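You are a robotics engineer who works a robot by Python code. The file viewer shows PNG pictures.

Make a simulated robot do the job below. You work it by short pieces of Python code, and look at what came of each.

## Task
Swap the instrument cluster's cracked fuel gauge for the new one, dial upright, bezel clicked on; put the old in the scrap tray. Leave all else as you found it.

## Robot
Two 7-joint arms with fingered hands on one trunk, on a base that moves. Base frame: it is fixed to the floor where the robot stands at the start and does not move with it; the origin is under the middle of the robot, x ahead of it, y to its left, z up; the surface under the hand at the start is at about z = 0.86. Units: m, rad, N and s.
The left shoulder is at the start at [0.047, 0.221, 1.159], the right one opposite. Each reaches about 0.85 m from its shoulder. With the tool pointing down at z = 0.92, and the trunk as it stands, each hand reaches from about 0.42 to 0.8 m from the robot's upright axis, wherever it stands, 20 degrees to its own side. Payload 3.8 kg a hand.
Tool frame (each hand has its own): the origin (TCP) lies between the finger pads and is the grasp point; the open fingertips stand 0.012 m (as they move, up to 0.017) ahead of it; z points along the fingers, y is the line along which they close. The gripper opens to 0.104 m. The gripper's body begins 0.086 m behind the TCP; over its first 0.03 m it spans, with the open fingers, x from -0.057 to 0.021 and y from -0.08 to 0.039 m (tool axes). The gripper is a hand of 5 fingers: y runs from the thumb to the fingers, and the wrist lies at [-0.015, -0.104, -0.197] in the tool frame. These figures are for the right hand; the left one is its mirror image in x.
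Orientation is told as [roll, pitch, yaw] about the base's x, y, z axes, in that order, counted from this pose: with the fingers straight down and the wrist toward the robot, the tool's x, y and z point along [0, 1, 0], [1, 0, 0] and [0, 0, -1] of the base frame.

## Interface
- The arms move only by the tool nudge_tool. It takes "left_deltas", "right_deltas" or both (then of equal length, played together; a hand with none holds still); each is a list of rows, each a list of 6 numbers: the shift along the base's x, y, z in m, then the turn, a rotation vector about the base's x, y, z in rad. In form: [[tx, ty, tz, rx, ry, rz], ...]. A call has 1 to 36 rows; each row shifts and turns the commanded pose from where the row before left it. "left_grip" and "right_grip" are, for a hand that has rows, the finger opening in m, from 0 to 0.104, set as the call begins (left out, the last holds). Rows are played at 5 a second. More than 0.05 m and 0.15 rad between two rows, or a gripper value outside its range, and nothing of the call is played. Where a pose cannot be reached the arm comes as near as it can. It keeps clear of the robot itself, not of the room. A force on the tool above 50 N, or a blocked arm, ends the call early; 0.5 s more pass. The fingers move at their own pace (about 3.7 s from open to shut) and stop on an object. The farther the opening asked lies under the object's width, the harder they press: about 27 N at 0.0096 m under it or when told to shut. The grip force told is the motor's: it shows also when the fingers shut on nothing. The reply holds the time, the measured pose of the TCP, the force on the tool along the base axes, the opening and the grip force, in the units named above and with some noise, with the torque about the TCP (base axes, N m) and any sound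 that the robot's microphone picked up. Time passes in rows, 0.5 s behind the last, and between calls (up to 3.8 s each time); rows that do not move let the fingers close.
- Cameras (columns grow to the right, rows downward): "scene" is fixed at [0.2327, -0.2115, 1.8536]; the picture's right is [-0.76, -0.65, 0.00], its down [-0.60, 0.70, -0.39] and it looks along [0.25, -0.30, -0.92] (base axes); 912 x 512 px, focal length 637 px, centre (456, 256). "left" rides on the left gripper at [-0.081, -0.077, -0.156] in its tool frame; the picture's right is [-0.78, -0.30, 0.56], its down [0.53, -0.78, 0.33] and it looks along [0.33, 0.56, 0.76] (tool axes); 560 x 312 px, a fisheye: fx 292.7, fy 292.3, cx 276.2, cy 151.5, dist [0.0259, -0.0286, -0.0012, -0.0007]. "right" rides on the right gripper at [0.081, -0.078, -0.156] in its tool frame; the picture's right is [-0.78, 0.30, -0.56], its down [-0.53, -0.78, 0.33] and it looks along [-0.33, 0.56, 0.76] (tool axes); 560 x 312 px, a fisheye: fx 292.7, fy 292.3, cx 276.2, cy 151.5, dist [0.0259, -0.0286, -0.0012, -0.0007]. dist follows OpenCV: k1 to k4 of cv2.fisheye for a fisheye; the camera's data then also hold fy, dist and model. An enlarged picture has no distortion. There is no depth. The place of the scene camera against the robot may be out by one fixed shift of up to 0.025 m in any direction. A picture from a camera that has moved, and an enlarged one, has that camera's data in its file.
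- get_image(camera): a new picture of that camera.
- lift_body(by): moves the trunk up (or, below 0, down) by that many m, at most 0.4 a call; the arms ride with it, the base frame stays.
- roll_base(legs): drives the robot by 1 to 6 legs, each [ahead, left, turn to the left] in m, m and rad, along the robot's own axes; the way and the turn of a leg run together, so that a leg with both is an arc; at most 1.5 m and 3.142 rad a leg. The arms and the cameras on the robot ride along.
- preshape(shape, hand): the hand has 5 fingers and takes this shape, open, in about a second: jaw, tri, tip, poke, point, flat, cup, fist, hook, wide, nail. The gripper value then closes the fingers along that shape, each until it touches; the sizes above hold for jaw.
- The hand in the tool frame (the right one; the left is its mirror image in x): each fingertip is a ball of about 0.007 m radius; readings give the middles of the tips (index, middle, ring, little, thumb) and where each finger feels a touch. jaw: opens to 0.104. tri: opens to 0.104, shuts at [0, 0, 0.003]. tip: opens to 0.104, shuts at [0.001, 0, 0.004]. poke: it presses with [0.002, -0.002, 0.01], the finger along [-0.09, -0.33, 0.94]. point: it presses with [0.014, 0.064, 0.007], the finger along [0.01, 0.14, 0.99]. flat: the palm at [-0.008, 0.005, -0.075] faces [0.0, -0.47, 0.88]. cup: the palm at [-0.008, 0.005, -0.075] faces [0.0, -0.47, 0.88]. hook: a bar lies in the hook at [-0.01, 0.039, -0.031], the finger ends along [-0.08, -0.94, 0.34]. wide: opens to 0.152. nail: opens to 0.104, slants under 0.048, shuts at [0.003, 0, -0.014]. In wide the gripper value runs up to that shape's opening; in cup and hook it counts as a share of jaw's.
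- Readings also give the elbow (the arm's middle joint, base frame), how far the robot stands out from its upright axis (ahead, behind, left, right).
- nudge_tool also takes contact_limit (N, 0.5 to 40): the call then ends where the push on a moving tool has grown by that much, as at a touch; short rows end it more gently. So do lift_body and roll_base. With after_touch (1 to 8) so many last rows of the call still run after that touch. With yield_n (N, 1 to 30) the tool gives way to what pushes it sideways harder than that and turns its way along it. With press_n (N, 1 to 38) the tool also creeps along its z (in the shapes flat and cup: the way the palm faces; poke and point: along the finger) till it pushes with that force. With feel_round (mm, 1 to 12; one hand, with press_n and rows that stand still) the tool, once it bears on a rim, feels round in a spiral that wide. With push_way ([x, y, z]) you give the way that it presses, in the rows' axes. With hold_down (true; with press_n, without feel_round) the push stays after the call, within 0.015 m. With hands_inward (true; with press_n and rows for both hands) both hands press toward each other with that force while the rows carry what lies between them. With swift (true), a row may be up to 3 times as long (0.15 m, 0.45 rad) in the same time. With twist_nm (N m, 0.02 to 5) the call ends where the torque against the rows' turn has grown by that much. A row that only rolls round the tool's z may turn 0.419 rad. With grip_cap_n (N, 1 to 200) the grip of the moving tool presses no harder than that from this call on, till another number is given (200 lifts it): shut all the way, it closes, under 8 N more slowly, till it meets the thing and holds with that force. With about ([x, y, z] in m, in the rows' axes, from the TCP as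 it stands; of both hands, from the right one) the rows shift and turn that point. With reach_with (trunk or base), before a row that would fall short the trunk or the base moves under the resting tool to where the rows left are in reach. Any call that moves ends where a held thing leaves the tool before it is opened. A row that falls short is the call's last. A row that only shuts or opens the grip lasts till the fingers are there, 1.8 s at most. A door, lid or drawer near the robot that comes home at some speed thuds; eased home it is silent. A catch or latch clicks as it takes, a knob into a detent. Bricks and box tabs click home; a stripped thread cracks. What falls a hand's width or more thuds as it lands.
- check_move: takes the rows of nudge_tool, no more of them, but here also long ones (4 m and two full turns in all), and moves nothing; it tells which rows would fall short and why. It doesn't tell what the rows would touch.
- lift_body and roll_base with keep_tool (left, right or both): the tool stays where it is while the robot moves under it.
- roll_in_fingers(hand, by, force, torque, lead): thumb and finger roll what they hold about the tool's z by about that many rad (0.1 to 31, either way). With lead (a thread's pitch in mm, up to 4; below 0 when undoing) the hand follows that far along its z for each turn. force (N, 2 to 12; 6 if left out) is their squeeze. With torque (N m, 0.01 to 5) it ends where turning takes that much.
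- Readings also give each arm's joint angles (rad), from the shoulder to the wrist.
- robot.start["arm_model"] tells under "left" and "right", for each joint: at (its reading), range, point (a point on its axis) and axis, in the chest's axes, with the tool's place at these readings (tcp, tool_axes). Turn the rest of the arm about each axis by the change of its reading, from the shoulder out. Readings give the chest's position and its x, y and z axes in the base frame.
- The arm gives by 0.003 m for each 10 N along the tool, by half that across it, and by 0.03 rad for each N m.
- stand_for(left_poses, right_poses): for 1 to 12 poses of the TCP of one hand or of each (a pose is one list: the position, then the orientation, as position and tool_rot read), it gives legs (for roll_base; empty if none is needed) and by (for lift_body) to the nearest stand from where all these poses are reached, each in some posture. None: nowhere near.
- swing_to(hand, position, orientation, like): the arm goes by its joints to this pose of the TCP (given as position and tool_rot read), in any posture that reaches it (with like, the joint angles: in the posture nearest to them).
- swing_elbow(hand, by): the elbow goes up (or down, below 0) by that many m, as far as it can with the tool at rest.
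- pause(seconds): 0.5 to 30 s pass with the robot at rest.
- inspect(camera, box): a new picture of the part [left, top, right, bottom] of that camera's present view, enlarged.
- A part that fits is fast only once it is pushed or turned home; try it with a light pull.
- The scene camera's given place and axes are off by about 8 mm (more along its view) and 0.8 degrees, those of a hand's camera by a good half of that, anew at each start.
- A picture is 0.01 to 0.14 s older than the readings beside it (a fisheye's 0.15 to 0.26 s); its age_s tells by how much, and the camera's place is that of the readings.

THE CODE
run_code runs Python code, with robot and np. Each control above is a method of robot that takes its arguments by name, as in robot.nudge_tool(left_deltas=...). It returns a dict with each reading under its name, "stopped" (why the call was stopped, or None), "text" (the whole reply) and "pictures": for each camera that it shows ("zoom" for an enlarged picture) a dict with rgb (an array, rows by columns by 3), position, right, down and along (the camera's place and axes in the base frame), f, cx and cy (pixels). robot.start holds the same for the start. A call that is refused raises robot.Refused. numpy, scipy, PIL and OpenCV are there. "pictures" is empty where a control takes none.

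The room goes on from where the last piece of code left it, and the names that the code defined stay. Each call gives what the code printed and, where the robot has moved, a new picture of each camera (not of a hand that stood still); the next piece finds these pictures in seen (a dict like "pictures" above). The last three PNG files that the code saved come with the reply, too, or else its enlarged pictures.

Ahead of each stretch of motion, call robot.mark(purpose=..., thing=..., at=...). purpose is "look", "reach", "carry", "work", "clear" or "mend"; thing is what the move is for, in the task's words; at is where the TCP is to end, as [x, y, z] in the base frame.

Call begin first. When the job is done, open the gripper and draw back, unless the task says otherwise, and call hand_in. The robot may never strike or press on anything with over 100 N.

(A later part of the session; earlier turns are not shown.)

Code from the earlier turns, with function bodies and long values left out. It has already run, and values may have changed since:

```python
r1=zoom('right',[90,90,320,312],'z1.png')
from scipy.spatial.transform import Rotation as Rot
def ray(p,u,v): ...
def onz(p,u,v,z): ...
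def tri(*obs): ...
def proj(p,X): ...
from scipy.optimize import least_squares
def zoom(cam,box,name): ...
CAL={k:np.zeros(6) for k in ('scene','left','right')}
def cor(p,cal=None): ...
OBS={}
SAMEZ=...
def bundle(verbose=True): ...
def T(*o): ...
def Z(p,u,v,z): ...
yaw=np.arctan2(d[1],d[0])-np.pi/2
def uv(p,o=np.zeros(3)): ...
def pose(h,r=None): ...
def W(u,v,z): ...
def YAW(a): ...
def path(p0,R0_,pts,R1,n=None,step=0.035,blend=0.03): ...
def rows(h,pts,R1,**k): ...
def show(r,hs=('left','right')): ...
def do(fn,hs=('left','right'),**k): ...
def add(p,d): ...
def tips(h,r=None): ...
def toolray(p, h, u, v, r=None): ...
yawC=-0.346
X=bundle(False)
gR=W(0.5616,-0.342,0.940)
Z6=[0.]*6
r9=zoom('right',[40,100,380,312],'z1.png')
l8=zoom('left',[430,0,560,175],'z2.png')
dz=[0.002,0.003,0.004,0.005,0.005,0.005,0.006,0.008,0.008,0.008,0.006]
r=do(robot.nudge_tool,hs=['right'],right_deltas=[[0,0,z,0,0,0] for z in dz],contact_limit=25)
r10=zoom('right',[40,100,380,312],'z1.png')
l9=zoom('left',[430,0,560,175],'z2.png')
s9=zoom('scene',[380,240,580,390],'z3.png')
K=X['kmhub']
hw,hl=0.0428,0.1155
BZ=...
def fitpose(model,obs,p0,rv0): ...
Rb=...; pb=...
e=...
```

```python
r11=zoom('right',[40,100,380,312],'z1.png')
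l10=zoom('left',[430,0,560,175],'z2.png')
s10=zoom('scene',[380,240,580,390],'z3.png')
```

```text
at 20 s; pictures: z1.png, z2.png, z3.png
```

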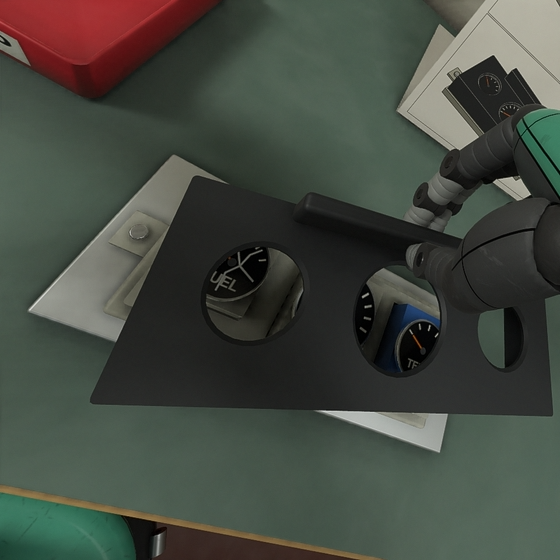

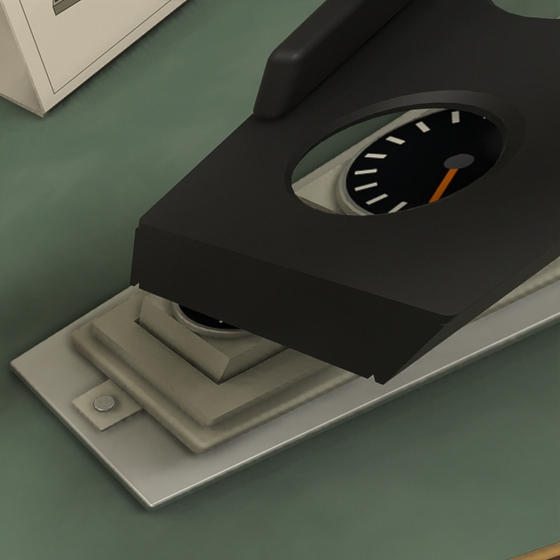

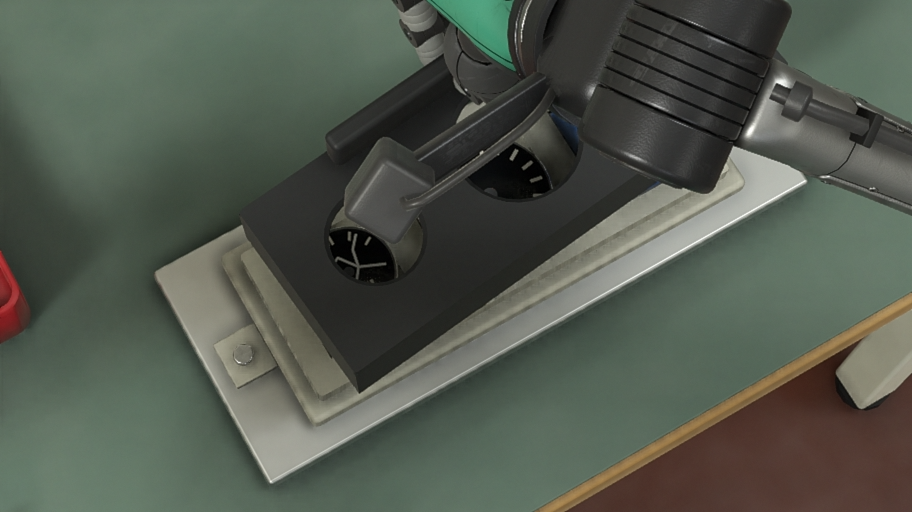

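```python
r=do(robot.pause,hs=['right'],seconds=0.5)
print(r['right_fingertips'])
r11=zoom('right',[40,100,380,312],'z1.png')
l10=zoom('left',[430,0,560,175],'z2.png')
s10=zoom('scene',[380,240,580,390],'z3.png')
print([p['age_s'] for p in (r11,l10,s10)])
```

```text
t 20.1 stopped: None
right position=[0.4148, -0.5095, 0.9997] tool_rot=[-0.003, -0.001, -0.347] force=[-0.1, 0.6, -0.5] ft_torque=[-0.04, -0.04, 0.0] grip_width=0.0043 grasp_force=27.6
  left_mean force : [-0.16, 0.04, 0.06]
  right_mean force : [-0.26, 0.06, -0.61]
  right_touch : [[0.0108, 0.0072, 0.0039], [-0.0094, 0.0023, 0.0023], None, None, [0.0042, -0.0053, 0.0036]]
[[0.0116, 0.0109, 0.0037], [-0.0101, 0.0069, 0.0015], [-0.0254, -0.0048, -0.0647], [-0.037, -0.0055, -0.0699], [0.0043, -0.0086, 0.0016]]
[0.225, 0.208, 0.118]
at 20 s; pictures: scene, z1.png, z2.png, z3.png
```

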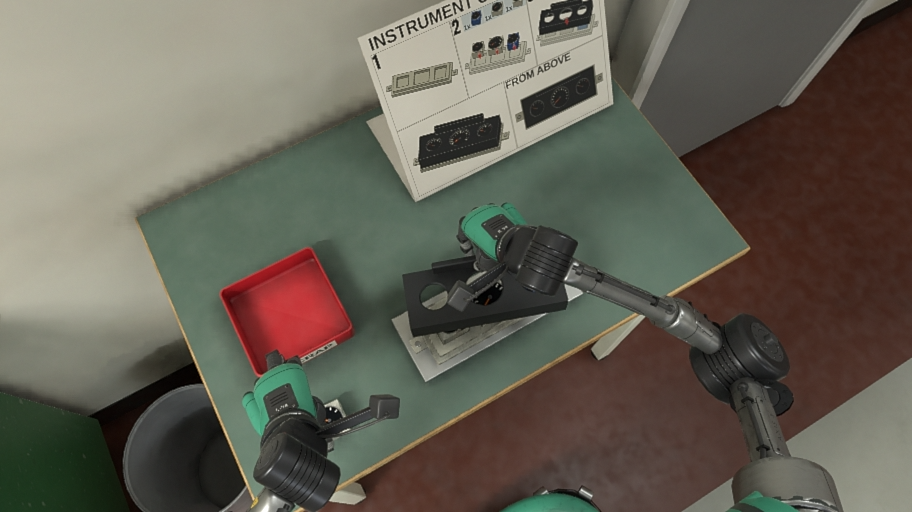

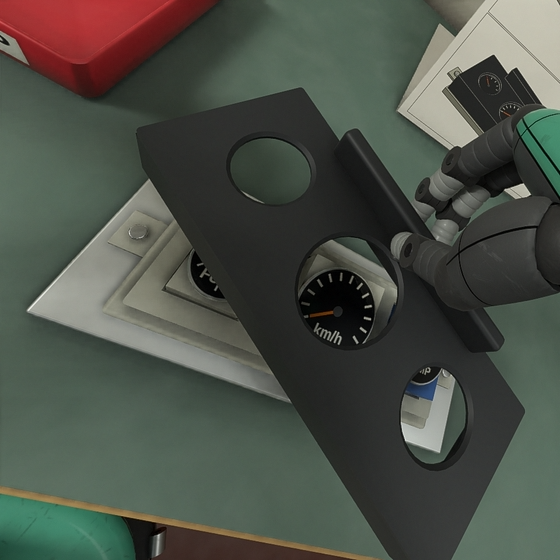

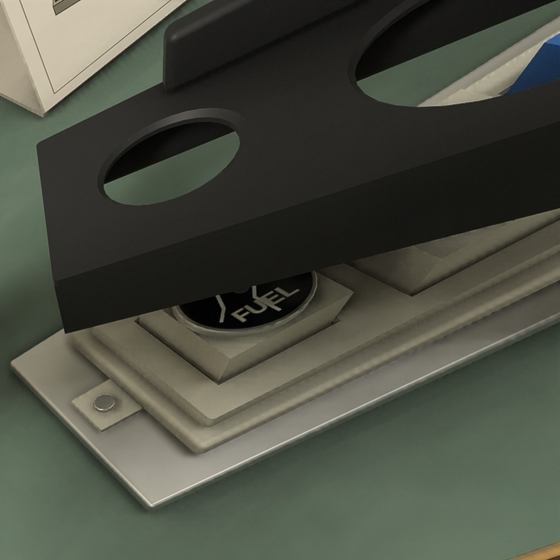

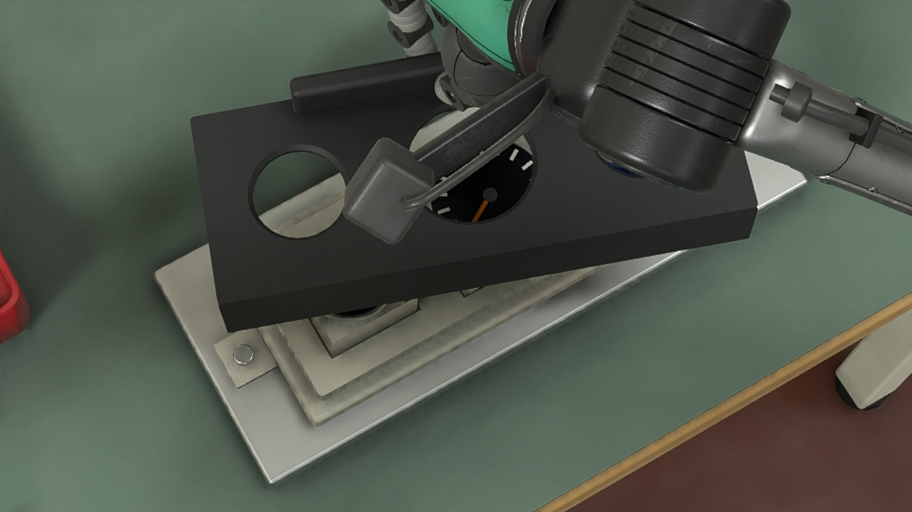

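```python
park=W(0.56,-0.638,0.94)
robot.mark(purpose='carry',thing='bezel',at=park.tolist())
rr=rows('right',[W(0.561,-0.40,1.012),W(0.56,-0.638,1.005),park],YAW(yawC),n=16,blend=0.04)
print(robot.check_move(right_deltas=rr)['text'])
r=do(robot.nudge_tool,hs=['right'],right_deltas=rr,grip_cap_n=12)
print(r['right_fingertips'])
r12=zoom('right',[40,100,380,312],'z1.png')
l11=zoom('left',[430,0,560,175],'z2.png')
s11=zoom('scene',[380,170,740,390],'z3.png')
```

```text
every row is in reach
right fingertips at the last pose, as now bent (base frame): [[0.325, -0.784, 0.936], [0.314, -0.803, 0.938], [0.299, -0.813, 1.005], [0.293, -0.824, 1.01], [0.304, -0.783, 0.938]]
t 23.8 stopped: None
right position=[0.312, -0.7889, 0.9407] tool_rot=[0.004, 0.003, -0.348] force=[-0.6, -0.6, 0.1] ft_torque=[-0.03, -0.02, 0.0] grip_width=0.0068 grasp_force=12.2
  right_touch : [[0.0079, 0.0046, 0.0029], [-0.0092, 0.0054, 0.0035], None, None, [-0.0003, -0.0049, 0.0024]]
  right joints allow a turn about the tool's z of : [1.571, -1.396]
[[0.0084, 0.0091, 0.0034], [-0.0089, 0.0103, 0.0036], [-0.0254, -0.0048, -0.0647], [-0.037, -0.0055, -0.0699], [-0.0002, -0.0096, 0.0031]]
at 24 s; pictures: scene, right, z1.png, z2.png, z3.png
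```

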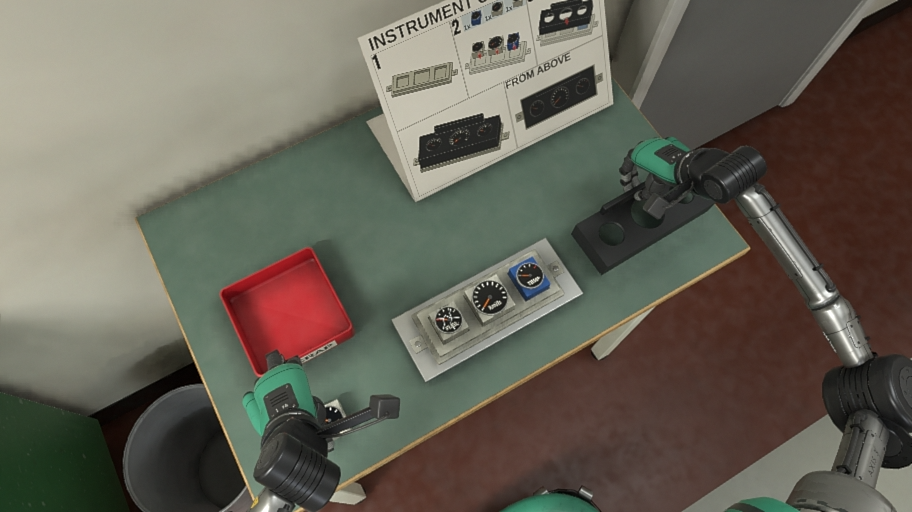

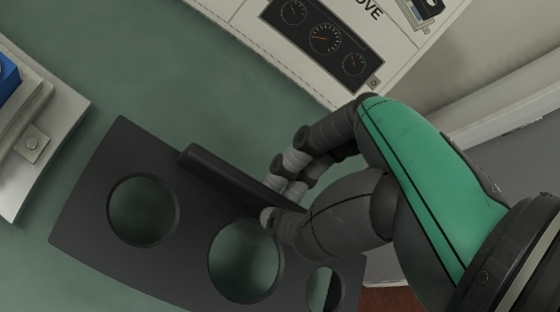

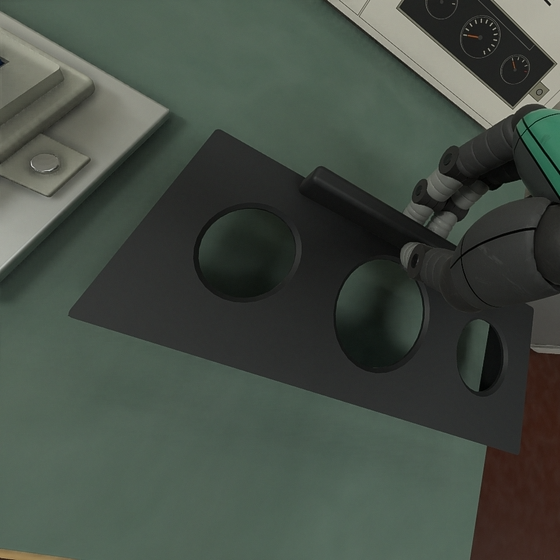

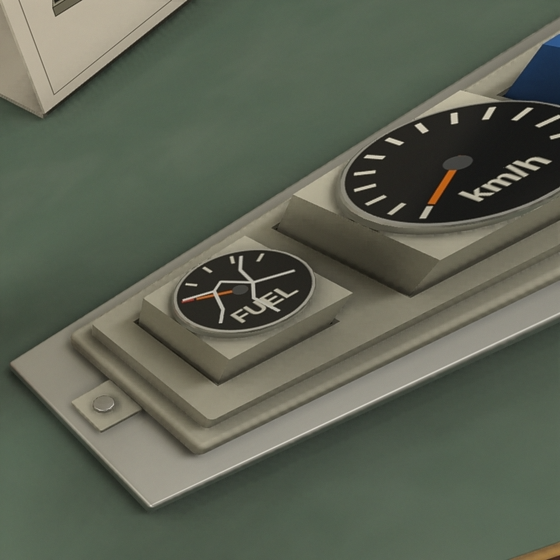

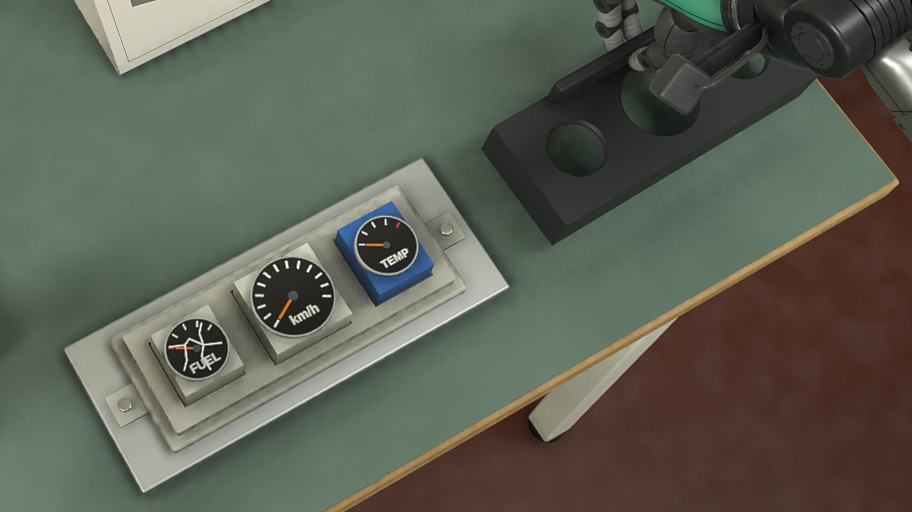

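```python
s12=zoom('scene',[400,280,500,366],'z1.png')
l12=zoom('left',[475,35,550,115],'z2.png')
s13=zoom('scene',[490,230,590,316],'z3.png')
```

```text
at 24 s; pictures: z1.png, z2.png, z3.png
```

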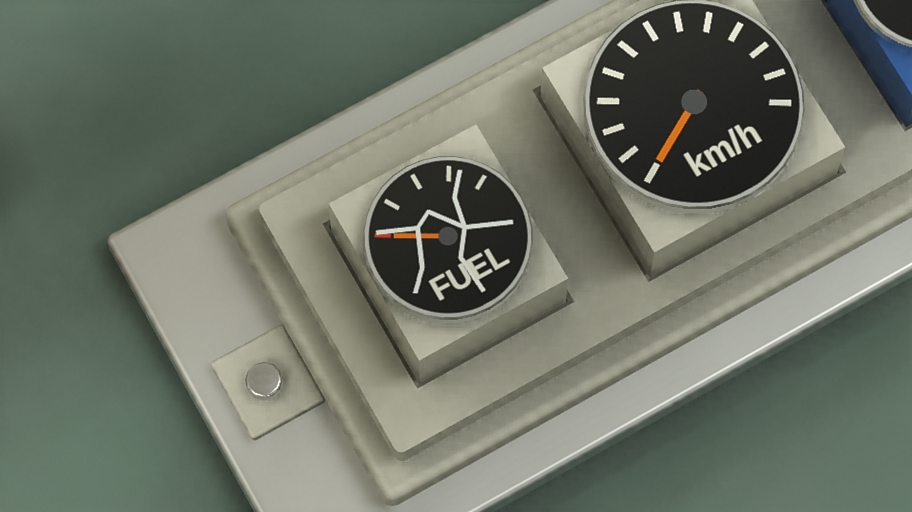

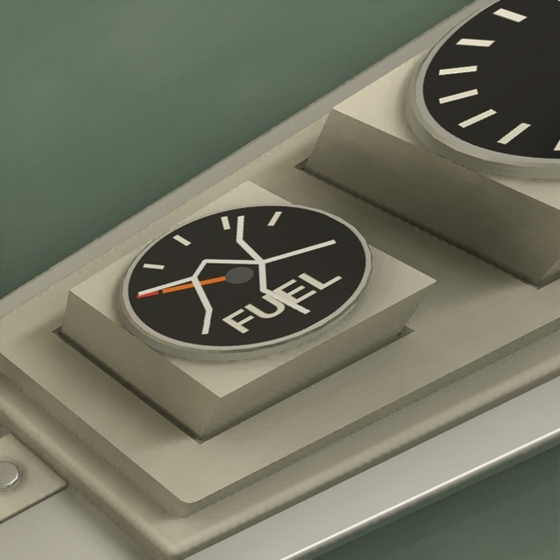

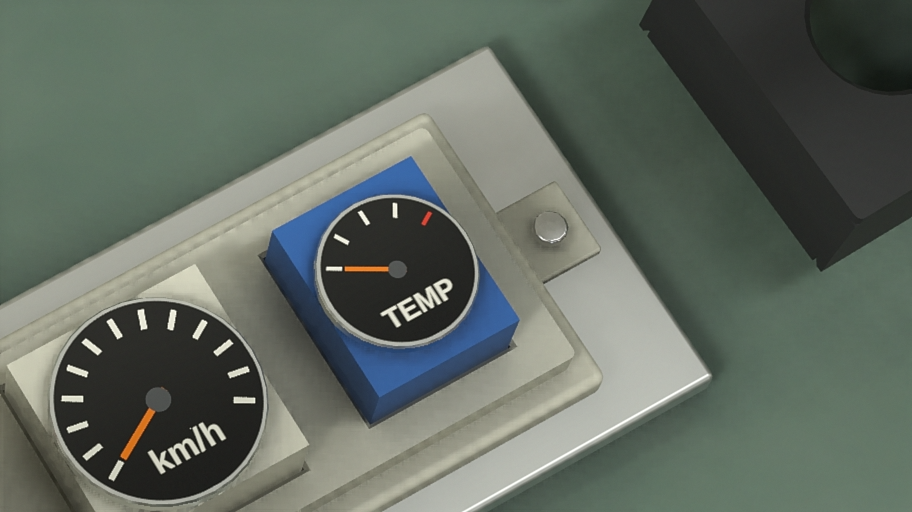

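```python
add(s12,{'oA':(329,204),'oB':(476,125),'oC':(568,277),'oD':(419,361),'pA':(323,223),'pC':(574,302),'pD':(418,387),'fuelhub':(448,236),'kmhub':(694,102),'kA':(541,68)})
add(l12,{'oA':(69,289),'oB':(248,181),'oC':(437,281),'oD':(220,398),'pA':(53,332),'pC':(415,331),'pD':(200,442),'fuelhub':(240,274),'kA':(331,108)})
add(s13,{'temphub':(398,269),'kmhub':(158,399),'boltR':(551,227),'plateFR':(487,46),'plateNR':(711,377)})
add(r12,{'boltR':(44,162),'plateFR':(171,110)})
add(r9,{'plateNR':(495,476),'fuelhub':(251,243),'kmhub':(381,308),'temphub':(480,357),'bolt':(131,206),'plateFL':(177,115)})
add(r11,{'plateNR':(441,451),'kmhub':(338,311),'bolt':(138,231),'plateNL':(28,313)})
add(r1,{'plateNR':(417,492)})
SAMEZ+= [['oA','oB','oC','oD'],['pA','pC','pD'],['bolt','boltR']]
SAMEZ[5]=['plateFL','plateNL','plateFR','plateNR']
X=bundle(False)
print(CAL)
for k in X:
    if k[0] not in 'lt' or k=='temphub': print(k,uv(X[k]),T(*OBS[k])[1])
```

```text
{'scene': array([ 0.0109,  0.0045, -0.0102, -0.0093,  0.0132,  0.0004]), 'left': array([-0.0002,  0.0013,  0.0016,  0.0047, -0.0054,  0.0047]), 'right': array([ 0.0007,  0.0028, -0.0022, -0.0006, -0.0073,  0.0072])}
gA [ 0.5066 -0.0212  0.8968] [0.0003 0.0001 0.0003 0.0001]
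gB [ 0.5041 -0.0651  0.8967] [0.0002 0.     0.0003 0.0002]
gC [ 0.4564 -0.0624  0.8968] [0.0001 0.     0.     0.0001]
gD [ 0.4587 -0.0184  0.8968] [0.0002 0.0002 0.0004 0.0003]
ghub [ 0.4815 -0.0418  0.9009] [0.     0.0002 0.0001 0.0002]
gC' [ 0.4567 -0.0622  0.8685] [0.0003 0.0001 0.0003]
fuelhub [ 0.5228 -0.2678  0.9207] [0.0004 0.0001 0.0005 0.0002 0.0001 0.0001 0.0004 0.0008]
kmhub [ 0.5224 -0.3419  0.9206] [0.0002 0.0001 0.0008 0.0002 0.0017 0.0002 0.0001 0.0003 0.0007 0.0007]
bolt [ 0.5221 -0.2114  0.8839] [0.0003 0.0004 0.0008 0.0004 0.001  0.0006]
plateFL [ 0.5801 -0.1949  0.8746] [0.0004 0.0007 0.0006 0.0008 0.0016]
plateNL [ 0.4655 -0.195   0.8745] [0.0005 0.0005 0.0007 0.0003 0.0011]
bezFL [ 0.5657 -0.2277  0.9262] [0.0006 0.0003 0.     0.0004]
bezNL [ 0.4801 -0.2263  0.9262] [0.0006 0.0004 0.0003]
temphub [ 0.522  -0.4157  0.9205] [0.0014 0.0002 0.0002 0.0014]
oA [ 0.5474 -0.2461  0.9153] [0.0003 0.0003]
oB [ 0.5469 -0.29    0.9153] [0.0001 0.0001]
oC [ 0.4992 -0.29    0.9152] [0. 0.]
oD [ 0.4992 -0.2457  0.9153] [0.0002 0.0002]
pA [ 0.549  -0.2447  0.8949] [0. 0.]
pC [ 0.4974 -0.2916  0.8949] [0.0001 0.0001]
pD [ 0.4981 -0.2447  0.8949] [0.0003 0.0003]
kA [ 0.5521 -0.3128  0.9154] [0.0001 0.0001]
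boltR [ 0.5211 -0.4713  0.8838] [0.0001 0.0001]
plateFR [ 0.579  -0.4894  0.8744] [0. 0.]
plateNR [ 0.4649 -0.4882  0.8746] [0.0006 0.0007 0.0003 0.0008]
at 24 s; pictures: none, as the robot has not moved
```

```python
gO=W(0.5231,-0.268,0.9095)
robot.mark(purpose='reach',thing='cracked fuel gauge',at=gO.tolist())
lr=rows('left',[gO+[0,0,0.07],gO+[0,0,0.025]],YAW(yawC),n=13,blend=0.04)
print(robot.check_move(left_deltas=lr)['text'])
r=do(robot.nudge_tool,left_deltas=lr,left_grip=0.066)
print(r['left_fingertips'],r['right_fingertips'])
LB=[200,120,380,290]
l13=zoom('left',LB,'z1.png')
r13=zoom('right',[40,100,380,312],'z2.png')
print({k:proj(cor(l13),X[k]).round(1).tolist() for k in ('fuelhub','oA','oB','oC','oD','pC','kA')})
```

```text
every row is in reach
left fingertips at the last pose, as now bent (base frame): [[0.455, -0.456, 0.932], [0.461, -0.44, 0.931], [0.405, -0.403, 0.99], [0.408, -0.392, 0.997], [0.346, -0.408, 0.933]]
t 26.8 stopped: None
left position=[0.4045, -0.4285, 0.935] tool_rot=[0.002, -0.003, -0.349] force=[-0.5, -0.6, -0.4] ft_torque=[0.02, 0.0, 0.02] grip_width=0.0658 grasp_force=0.0
right position=[0.3121, -0.7888, 0.9405] tool_rot=[0.004, 0.005, -0.348] force=[0.5, -0.1, -1.3] ft_torque=[-0.04, -0.03, -0.03] grip_width=0.0069 grasp_force=12.1
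  right_touch : [[0.0084, 0.0047, 0.0034], [-0.0087, 0.0056, 0.0034], None, None, [0.0001, -0.0058, 0.0029]]
  left joints allow a turn about the tool's z of : [2.443, -1.396]
[[-0.0091, 0.0407, 0.0035], [0.0093, 0.0401, 0.0035], [0.0252, -0.0077, -0.0557], [0.0361, -0.0076, -0.0616], [0.0004, -0.0406, 0.0032]] [[0.0084, 0.0091, 0.0034], [-0.0089, 0.0103, 0.0036], [-0.0254, -0.0048, -0.0647], [-0.037, -0.0055, -0.0699], [-0.0002, -0.0096, 0.0031]]
{'fuelhub': [278.0, 277.7], 'oA': [195.2, 238.8], 'oB': [326.8, 155.1], 'oC': [406.2, 329.2], 'oD': [249.5, 413.9], 'pC': [449.7, 344.3], 'kA': [393.5, 89.5]}
at 27 s; pictures: scene, left, z1.png, z2.png
```

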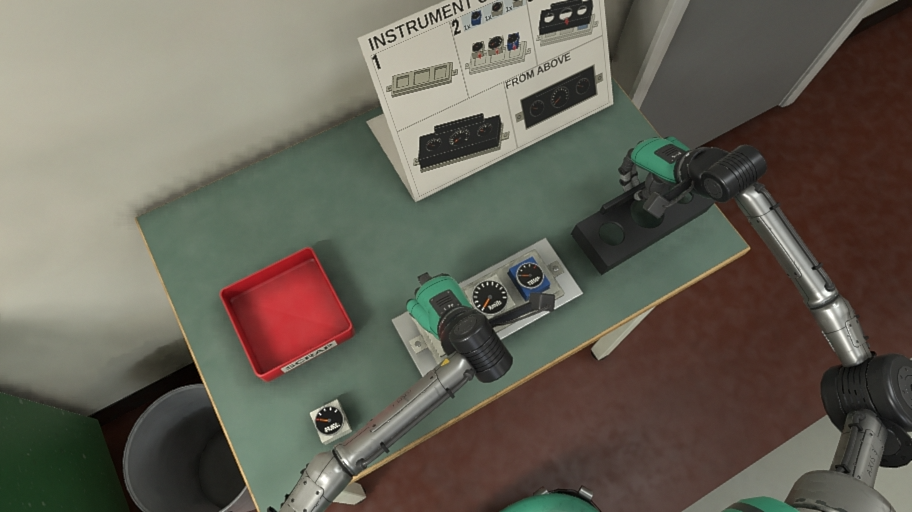

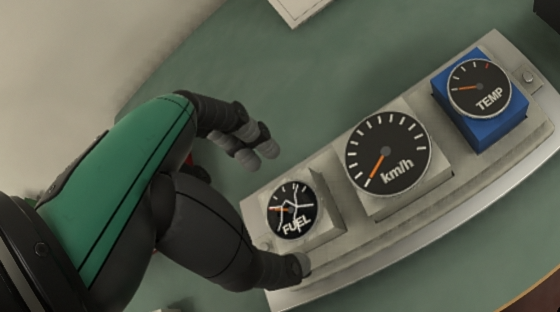

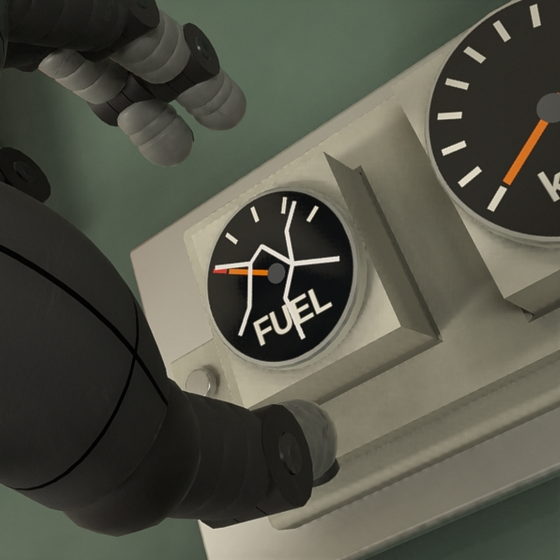

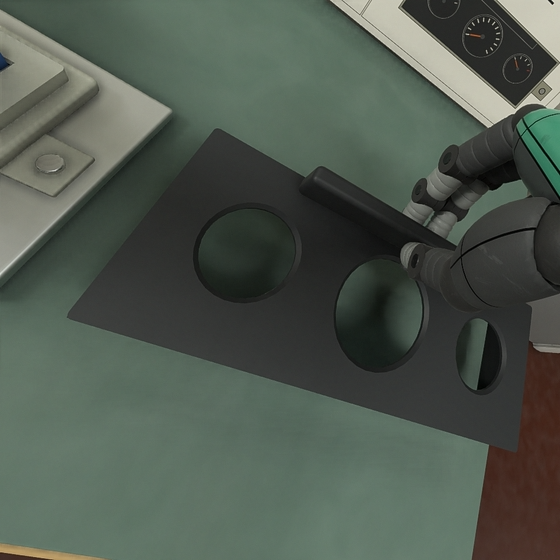

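```python
add(l13,{'fuelhub':(276,273),'oB':(324,152),'oC':(401,325),'oD':(246,407),'pC':(442,339),'kA':(391,88),'kmhub':(551,107),'bolt':(200,382)})
X=bundle(False)
for k in ('oA','oB','oC','oD','pC','pD'): print(k,uv(X[k]))
oc=np.mean([X['o'+k] for k in 'ABCD'],axis=0);gO=oc+[0,0,-0.006];print(uv(gO))
r=do(robot.nudge_tool,hs=['left'],left_deltas=rows('left',[gO],YAW(yawC),n=4))
l14=zoom('left',LB,'z1.png');preO=dict(r)
if r['stopped'] is None and abs(r['left_force'][2])<4:
    r=do(robot.nudge_tool,left_deltas=[Z6]*6,left_grip=0.0,grip_cap_n=12)
    print(r['left_fingertips'],r['right_fingertips']);grabO=dict(r)
    l15=zoom('left',LB,'z2.png')
    r14=zoom('right',[40,100,380,312],'z3.png')
```

```text
oA [ 0.5474 -0.2444  0.9162]
oB [ 0.547  -0.2882  0.9161]
oC [ 0.4992 -0.2882  0.9161]
oD [ 0.4993 -0.2441  0.9161]
pC [ 0.4976 -0.2895  0.8962]
pD [ 0.498  -0.2428  0.8962]
[ 0.5232 -0.2662  0.9101]
t 28.0 stopped: None
left position=[0.4028, -0.4261, 0.9089] tool_rot=[0.002, -0.003, -0.349] force=[-0.2, -0.5, 0.2] ft_torque=[0.01, 0.0, 0.01] grip_width=0.0658 grasp_force=0.1
  right_touch : [[0.0081, 0.0047, 0.0029], [-0.0088, 0.0054, 0.0039], None, None, [-0.0005, -0.0044, 0.0033]]
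  left joints allow a turn about the tool's z of : [2.443, -1.396]
t 30.8 stopped: None
left position=[0.4027, -0.4266, 0.91] tool_rot=[0.002, -0.003, -0.349] force=[2.2, -0.3, -0.1] ft_torque=[0.0, -0.04, 0.0] grip_width=0.0429 grasp_force=11.7
right position=[0.3127, -0.7898, 0.9386] tool_rot=[0.004, 0.005, -0.348] force=[0.3, 0.2, -0.1] ft_torque=[-0.01, -0.04, -0.01] grip_width=0.0067 grasp_force=12.2
  left_mean force : [1.37, -0.51, 0.01]
  left_touch : [[-0.0092, 0.0247, 0.0043], [0.0091, 0.0246, 0.0044], None, None, [-0.0004, -0.0229, 0.0033]]
  right_mean force : [0.02, 0.12, -0.8]
  right_touch : [[0.008, 0.0059, 0.003], [-0.0091, 0.0051, 0.004], None, None, [-0.0001, -0.0059, 0.003]]
  left joints allow a turn about the tool's z of : [2.443, -1.396]
[[-0.0093, 0.0294, 0.0039], [0.0092, 0.0285, 0.0047], [0.0253, -0.0059, -0.0657], [0.0367, -0.0051, -0.0695], [0.0, -0.0273, 0.0027]] [[0.0092, 0.0091, 0.0032], [-0.0086, 0.0096, 0.0032], [-0.0254, -0.0048, -0.0647], [-0.037, -0.0055, -0.0699], [-0.0002, -0.0096, 0.0031]]
at 31 s; pictures: scene, left, z1.png, z2.png, z3.png
```

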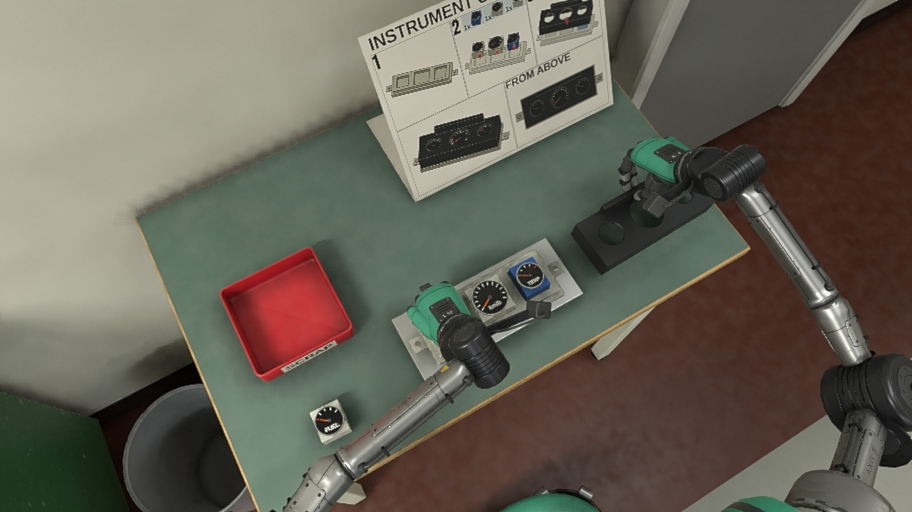

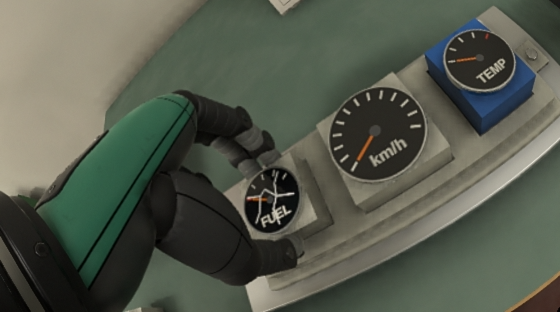

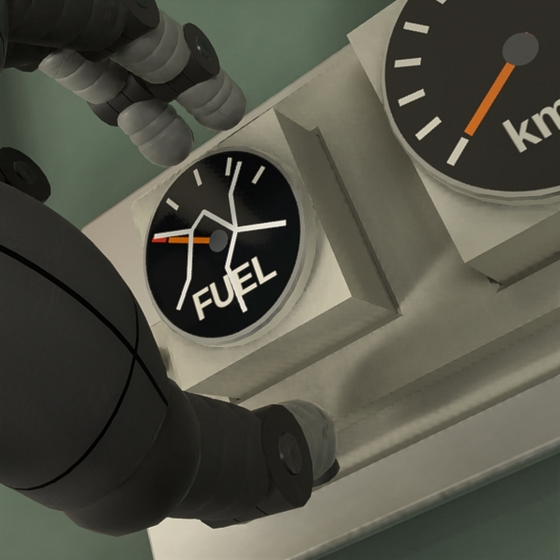

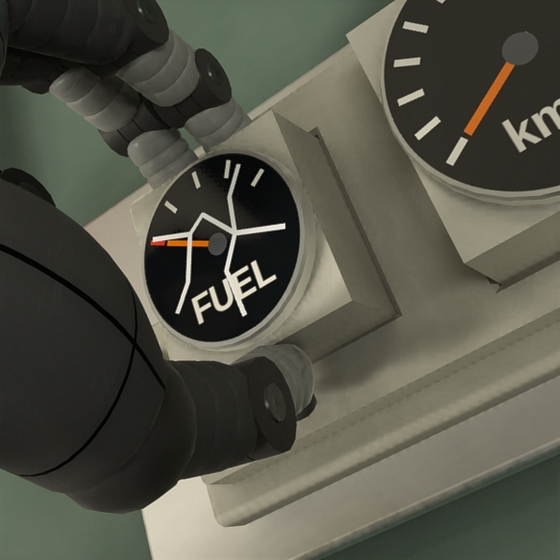

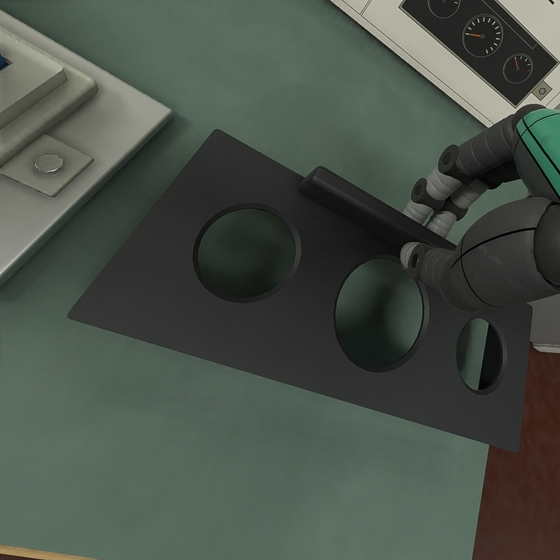

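```python
robot.mark(purpose='work',thing='cracked fuel gauge',at=(gO+[0,0,0.035]).tolist())
r=do(robot.nudge_tool,hs=['left'],left_deltas=[[0,0,z,0,0,0] for z in (0.003,0.004,0.005,0.005,0.005,0.005,0.005,0.003)],contact_limit=25)
print(r['left_fingertips']);liftO=dict(r)
l16=zoom('left',LB,'z1.png')
```

```text
t 32.8 stopped: None
left position=[0.404, -0.4271, 0.945] tool_rot=[0.002, -0.003, -0.349] force=[0.0, 0.1, -0.3] ft_torque=[0.02, 0.03, 0.03] grip_width=0.0425 grasp_force=12.0
  left_touch : [[-0.0088, 0.0241, 0.0038], [0.0087, 0.0233, 0.0036], None, None, [0.0, -0.024, 0.0034]]
  right_touch : [[0.008, 0.0056, 0.0044], [-0.008, 0.0049, 0.0035], None, None, [0.0001, -0.0055, 0.0033]]
  left joints allow a turn about the tool's z of : [2.443, -1.396]
[[-0.0079, 0.0292, 0.0039], [0.0092, 0.0285, 0.0047], [0.0252, -0.006, -0.0655], [0.0373, -0.0044, -0.0707], [0.0005, -0.0294, 0.0032]]
at 33 s; pictures: scene, left, z1.png
```

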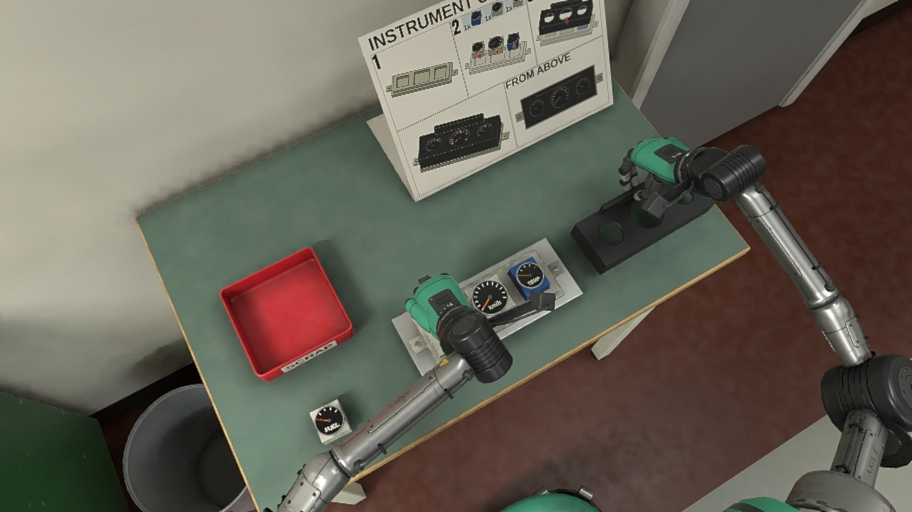

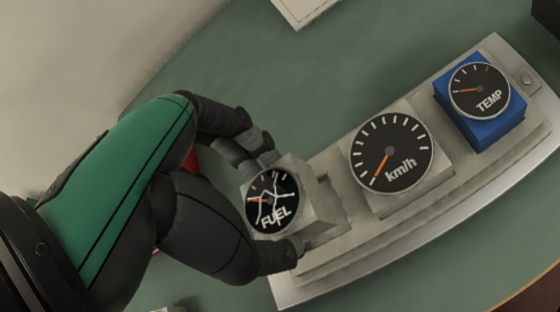

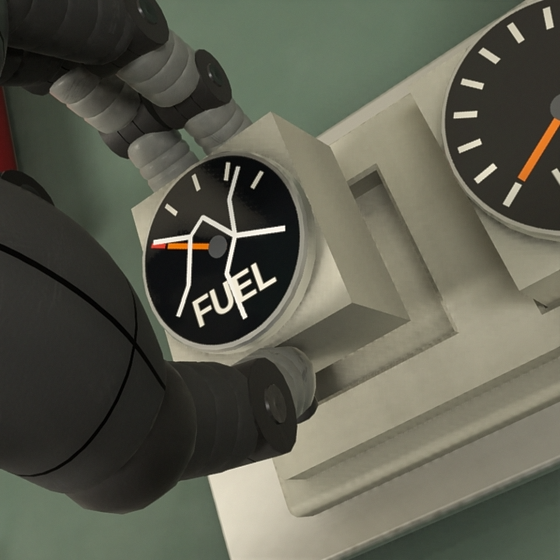

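```python
tc=np.mean([X[k] for k in ('tNL','tNR','tFR','tFL')],axis=0);print(tc,uv(tc))
pT=np.array([tc[0],tc[1],0.892])
robot.mark(purpose='carry',thing='cracked fuel gauge',at=pT.tolist())
p,_R=pose('left')
lr=rows('left',[p*0.75+pT*0.25+[0,0,0.04],pT+[0,0,0.08],pT+[0,0,0.008]],YAW(yawC),n=14,blend=0.04)
print(robot.check_move(left_deltas=lr)['text'])
r=do(robot.nudge_tool,hs=['left'],left_deltas=lr)
if r['stopped'] is None:
    r=do(robot.nudge_tool,hs=['left'],left_deltas=[[0,0,-0.002,0,0,0]]*9,contact_limit=3)
l17=zoom('left',LB,'z1.png')
s14=zoom('scene',[400,280,500,366],'z2.png')
```

```text
[ 0.6084 -0.2753  0.912 ] [ 0.6655 -0.0549  0.912 ]
every row is in reach
left fingertips at the last pose, as now bent (base frame): [[0.631, -0.292, 0.896], [0.636, -0.276, 0.896], [0.61, -0.249, 0.966], [0.614, -0.238, 0.971], [0.579, -0.265, 0.898]]
t 36.0 stopped: None
left position=[0.6076, -0.2749, 0.8986] tool_rot=[-0.004, 0.002, -0.343] force=[-0.1, -0.2, -0.2] ft_torque=[0.02, -0.02, -0.01] grip_width=0.0425 grasp_force=12.0
  left_touch : [[-0.0085, 0.0244, 0.0036], [0.0094, 0.0236, 0.0034], None, None, [0.0001, -0.0243, 0.0029]]
  right_touch : [[0.0102, 0.0059, 0.0037], [-0.0087, 0.0059, 0.0026], None, None, [0.0003, -0.0041, 0.0021]]
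  left joints allow a turn about the tool's z of : [1.396, -1.396]
t 37.8 stopped: stopped in row 7 (left hand): the force on the tool changed by as much as was asked; the commanded pose now lies on the row's line, as far along as the tool got
left position=[0.6077, -0.2745, 0.8916] tool_rot=[-0.001, 0.004, -0.345] force=[0.1, 0.0, -0.6] ft_torque=[-0.01, -0.02, 0.02] grip_width=0.0425 grasp_force=11.9
  left_touch : [[-0.0088, 0.0244, 0.0041], [0.0095, 0.0248, 0.0031], None, None, [0.0009, -0.0242, 0.0032]]
  right_touch : [[0.0089, 0.0045, 0.0043], [-0.0081, 0.0065, 0.0031], None, None, [0.0, -0.0048, 0.0013]]
  left joints allow a turn about the tool's z of : [1.396, -1.396]
  stopped in row 7 (left hand) : the force on the tool changed by as much as was asked; the commanded pose now lies on the row's line, as far along as the tool got
at 38 s; pictures: scene, left, z1.png, z2.png
```

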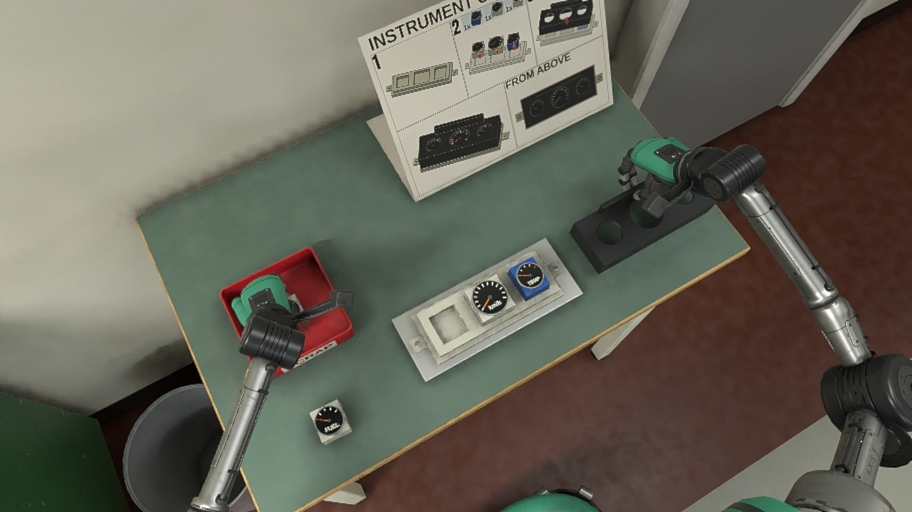

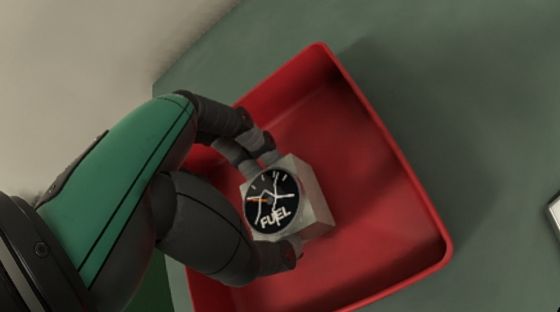

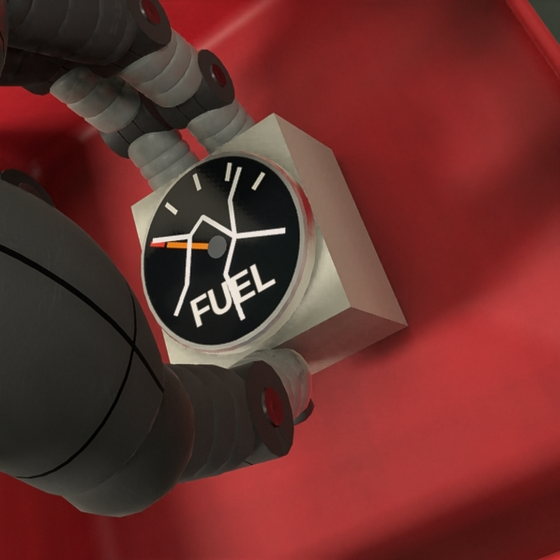

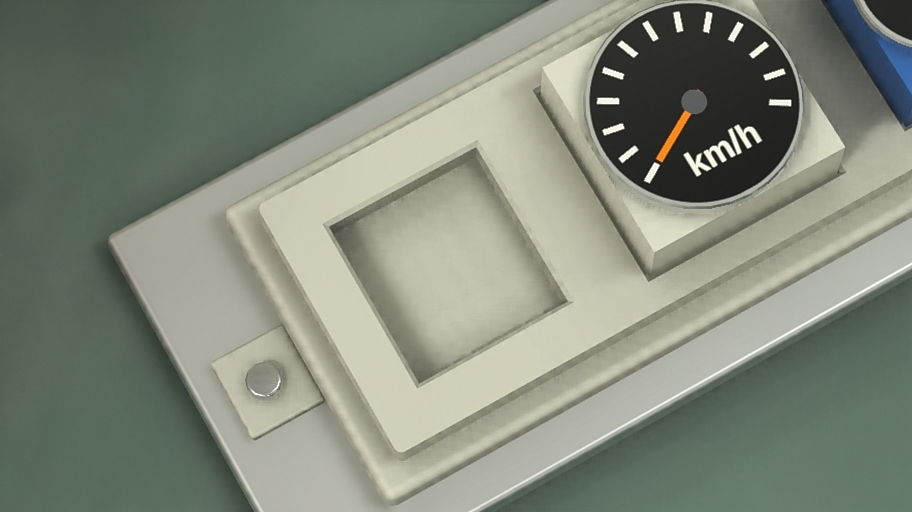

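```python
gc=np.mean([X['g'+k] for k in 'ABCD'],axis=0)
d=(X['gA']-X['gD'])+(X['gB']-X['gC']);d2=(X['gA']-X['gB'])+(X['gD']-X['gC'])
yawN=0.5*(np.arctan2(d[1],d[0])+np.arctan2(d2[1],d2[0])-np.pi/2)
gN=gc+[0,0,-0.006];print(uv(gN),yawN)
p,_R=pose('left')
robot.mark(purpose='clear',thing='cracked fuel gauge',at=p.tolist())
r=do(robot.nudge_tool,hs=['left'],left_deltas=[Z6],left_grip=0.066)
if r['left_grip_width']>0.058:
    robot.mark(purpose='reach',thing='new fuel gauge',at=gN.tolist())
    lr=rows('left',[p+[0,0,0.065],gN+[0,0,0.065],gN+[0,0,0.027]],YAW(yawN),n=13,blend=0.03)
    r=do(robot.nudge_tool,hs=['left'],left_deltas=lr)
    l18=zoom('left',LB,'z1.png')
    print({k:proj(cor(l18),X[k]).round(1).tolist() for k in ('ghub','gA','gB','gC','gD',"gC'")})
```

```text
[ 0.4812 -0.04    0.891 ] -0.39506494267368303
t 39.6 stopped: None
left position=[0.607, -0.2761, 0.8903] tool_rot=[-0.002, 0.004, -0.345] force=[0.7, -0.2, -0.3] ft_torque=[-0.01, -0.04, 0.04] grip_width=0.0646 grasp_force=0.1
  left_mean force : [-0.08, 0.05, 0.09]
  right_mean force : [0.21, -0.04, -0.83]
  right_touch : [[0.0094, 0.0061, 0.0039], [-0.0077, 0.0063, 0.0027], None, None, [-0.0003, -0.0043, 0.002]]
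  left joints allow a turn about the tool's z of : [1.396, -1.396]
t 42.6 stopped: None
left position=[0.44, -0.1993, 0.9181] tool_rot=[-0.005, 0.004, -0.389] force=[-0.1, -0.4, 0.4] ft_torque=[-0.01, -0.04, 0.02] grip_width=0.0646 grasp_force=0.0
  right_touch : [[0.0083, 0.0059, 0.0039], [-0.0084, 0.006, 0.0033], None, None, [0.0, -0.0047, 0.0023]]
  left joints allow a turn about the tool's z of : [3.84, -1.92]
{'ghub': [282.7, 259.8], 'gA': [198.7, 223.2], 'gB': [329.4, 140.9], 'gC': [404.1, 311.4], 'gD': [250.5, 392.9], "gC'": [448.3, 327.9]}
at 43 s; pictures: scene, left, z1.png
```

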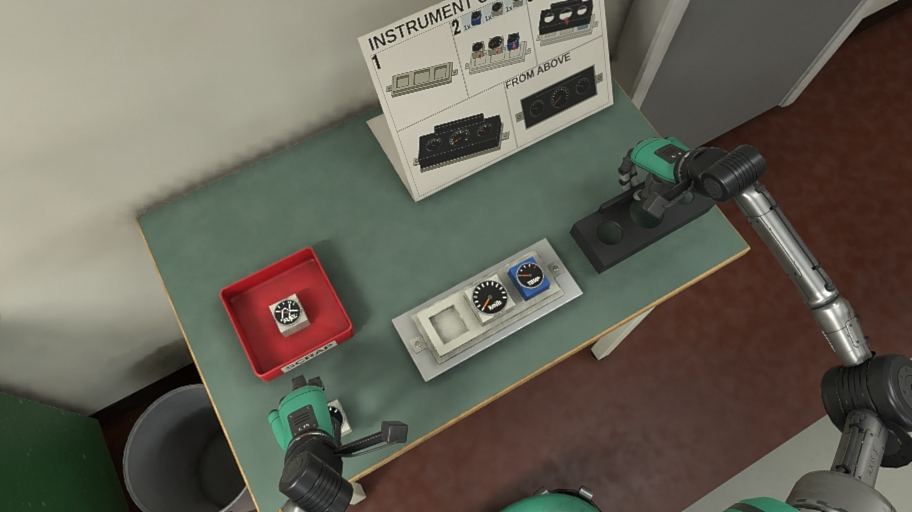

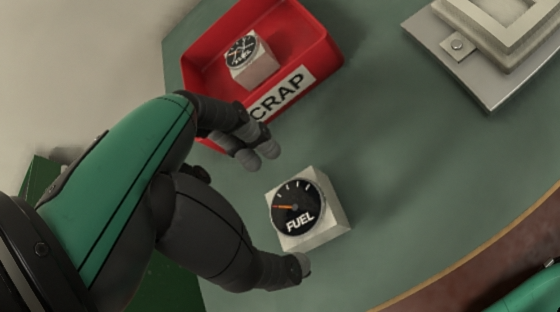

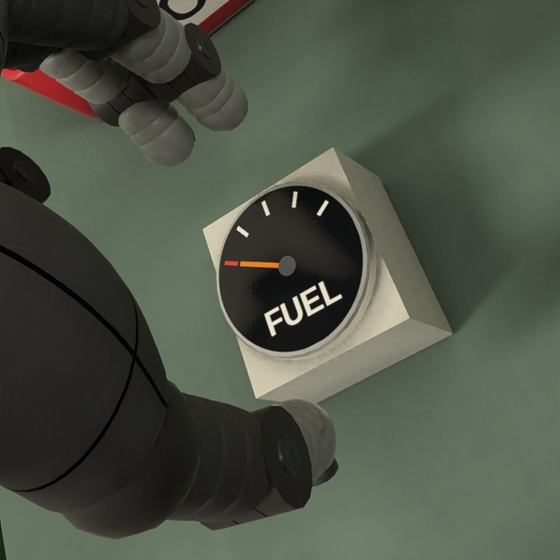

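```python
GM={'A':[0.024,0.022,0],'B':[0.024,-0.022,0],'C':[-0.024,-0.022,0],'D':[-0.024,0.022,0],'hub':[0,0,0.0044],'Cb':[-0.024,-0.022,-0.0282],'Bb':[0.024,-0.022,-0.0282]}
o18={'A':(203,229),'B':(334,147),'C':(410,317),'D':(256,399),'hub':(287,266),'Cb':(453,334),'Bb':(380,178)}
pg,Rg,e=fitpose(GM,[(k,l18,*v) for k,v in o18.items()],gc,[0,0,yawN]);print(uv(pg),Rg.as_euler('xyz'),e)
c2=np.mean([Z(l18,*o18[k],gc[2]) for k in 'ABCD'],axis=0);print(uv(c2))
gN=0.5*(pg+c2)+[0,0,-0.006];print(uv(gN))
assert np.linalg.norm(gN-gc+[0,0,0.006])<0.004
robot.mark(purpose='reach',thing='new fuel gauge',at=gN.tolist())
r=do(robot.nudge_tool,hs=['left'],left_deltas=rows('left',[gN],YAW(yawN),n=4))
if r['stopped'] is None and abs(r['left_force'][2])<4:
    r=do(robot.nudge_tool,hs=['left'],left_deltas=[Z6]*5,left_grip=0.0,grip_cap_n=12)
    print(r['left_fingertips']);grabN=dict(r)
    l19=zoom('left',LB,'z1.png')
```

```text
[ 0.48   -0.0399  0.8953] [ 0.0095  0.0048 -0.3896] [0.0001 0.0001 0.0001 0.0001 0.0002 0.0002 0.0002]
[ 0.4792 -0.0406  0.897 ]
[ 0.4796 -0.0403  0.8901]
t 43.8 stopped: None
left position=[0.4368, -0.1994, 0.8917] tool_rot=[0.001, -0.001, -0.398] force=[-0.1, 0.5, -0.8] ft_torque=[-0.01, 0.02, -0.02] grip_width=0.0646 grasp_force=0.1
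  right_touch : [[0.0093, 0.0048, 0.0038], [-0.0086, 0.0061, 0.0029], None, None, [-0.0004, -0.0046, 0.0016]]
  left joints allow a turn about the tool's z of : [3.84, -1.92]
t 46.3 stopped: None
left position=[0.4369, -0.1994, 0.892] tool_rot=[0.001, -0.003, -0.398] force=[0.8, 0.0, -1.1] ft_torque=[-0.02, -0.01, 0.01] grip_width=0.0409 grasp_force=12.5
  left_mean force : [0.03, 0.07, 0.13]
  left_touch : [[-0.0076, 0.0235, 0.0037], [0.0096, 0.0231, 0.0042], None, None, [-0.0002, -0.025, 0.0031]]
  right_mean force : [-0.22, 0.13, -0.89]
  right_touch : [[0.0094, 0.0045, 0.0041], [-0.0088, 0.0063, 0.0025], None, None, [-0.0005, -0.0038, 0.0026]]
  left joints allow a turn about the tool's z of : [3.84, -1.92]
[[-0.0088, 0.0276, 0.0041], [0.008, 0.0277, 0.0038], [0.0251, -0.0052, -0.0647], [0.0369, -0.0062, -0.0701], [0.0003, -0.0302, 0.0033]]
at 46 s; pictures: scene, left, z1.png
```

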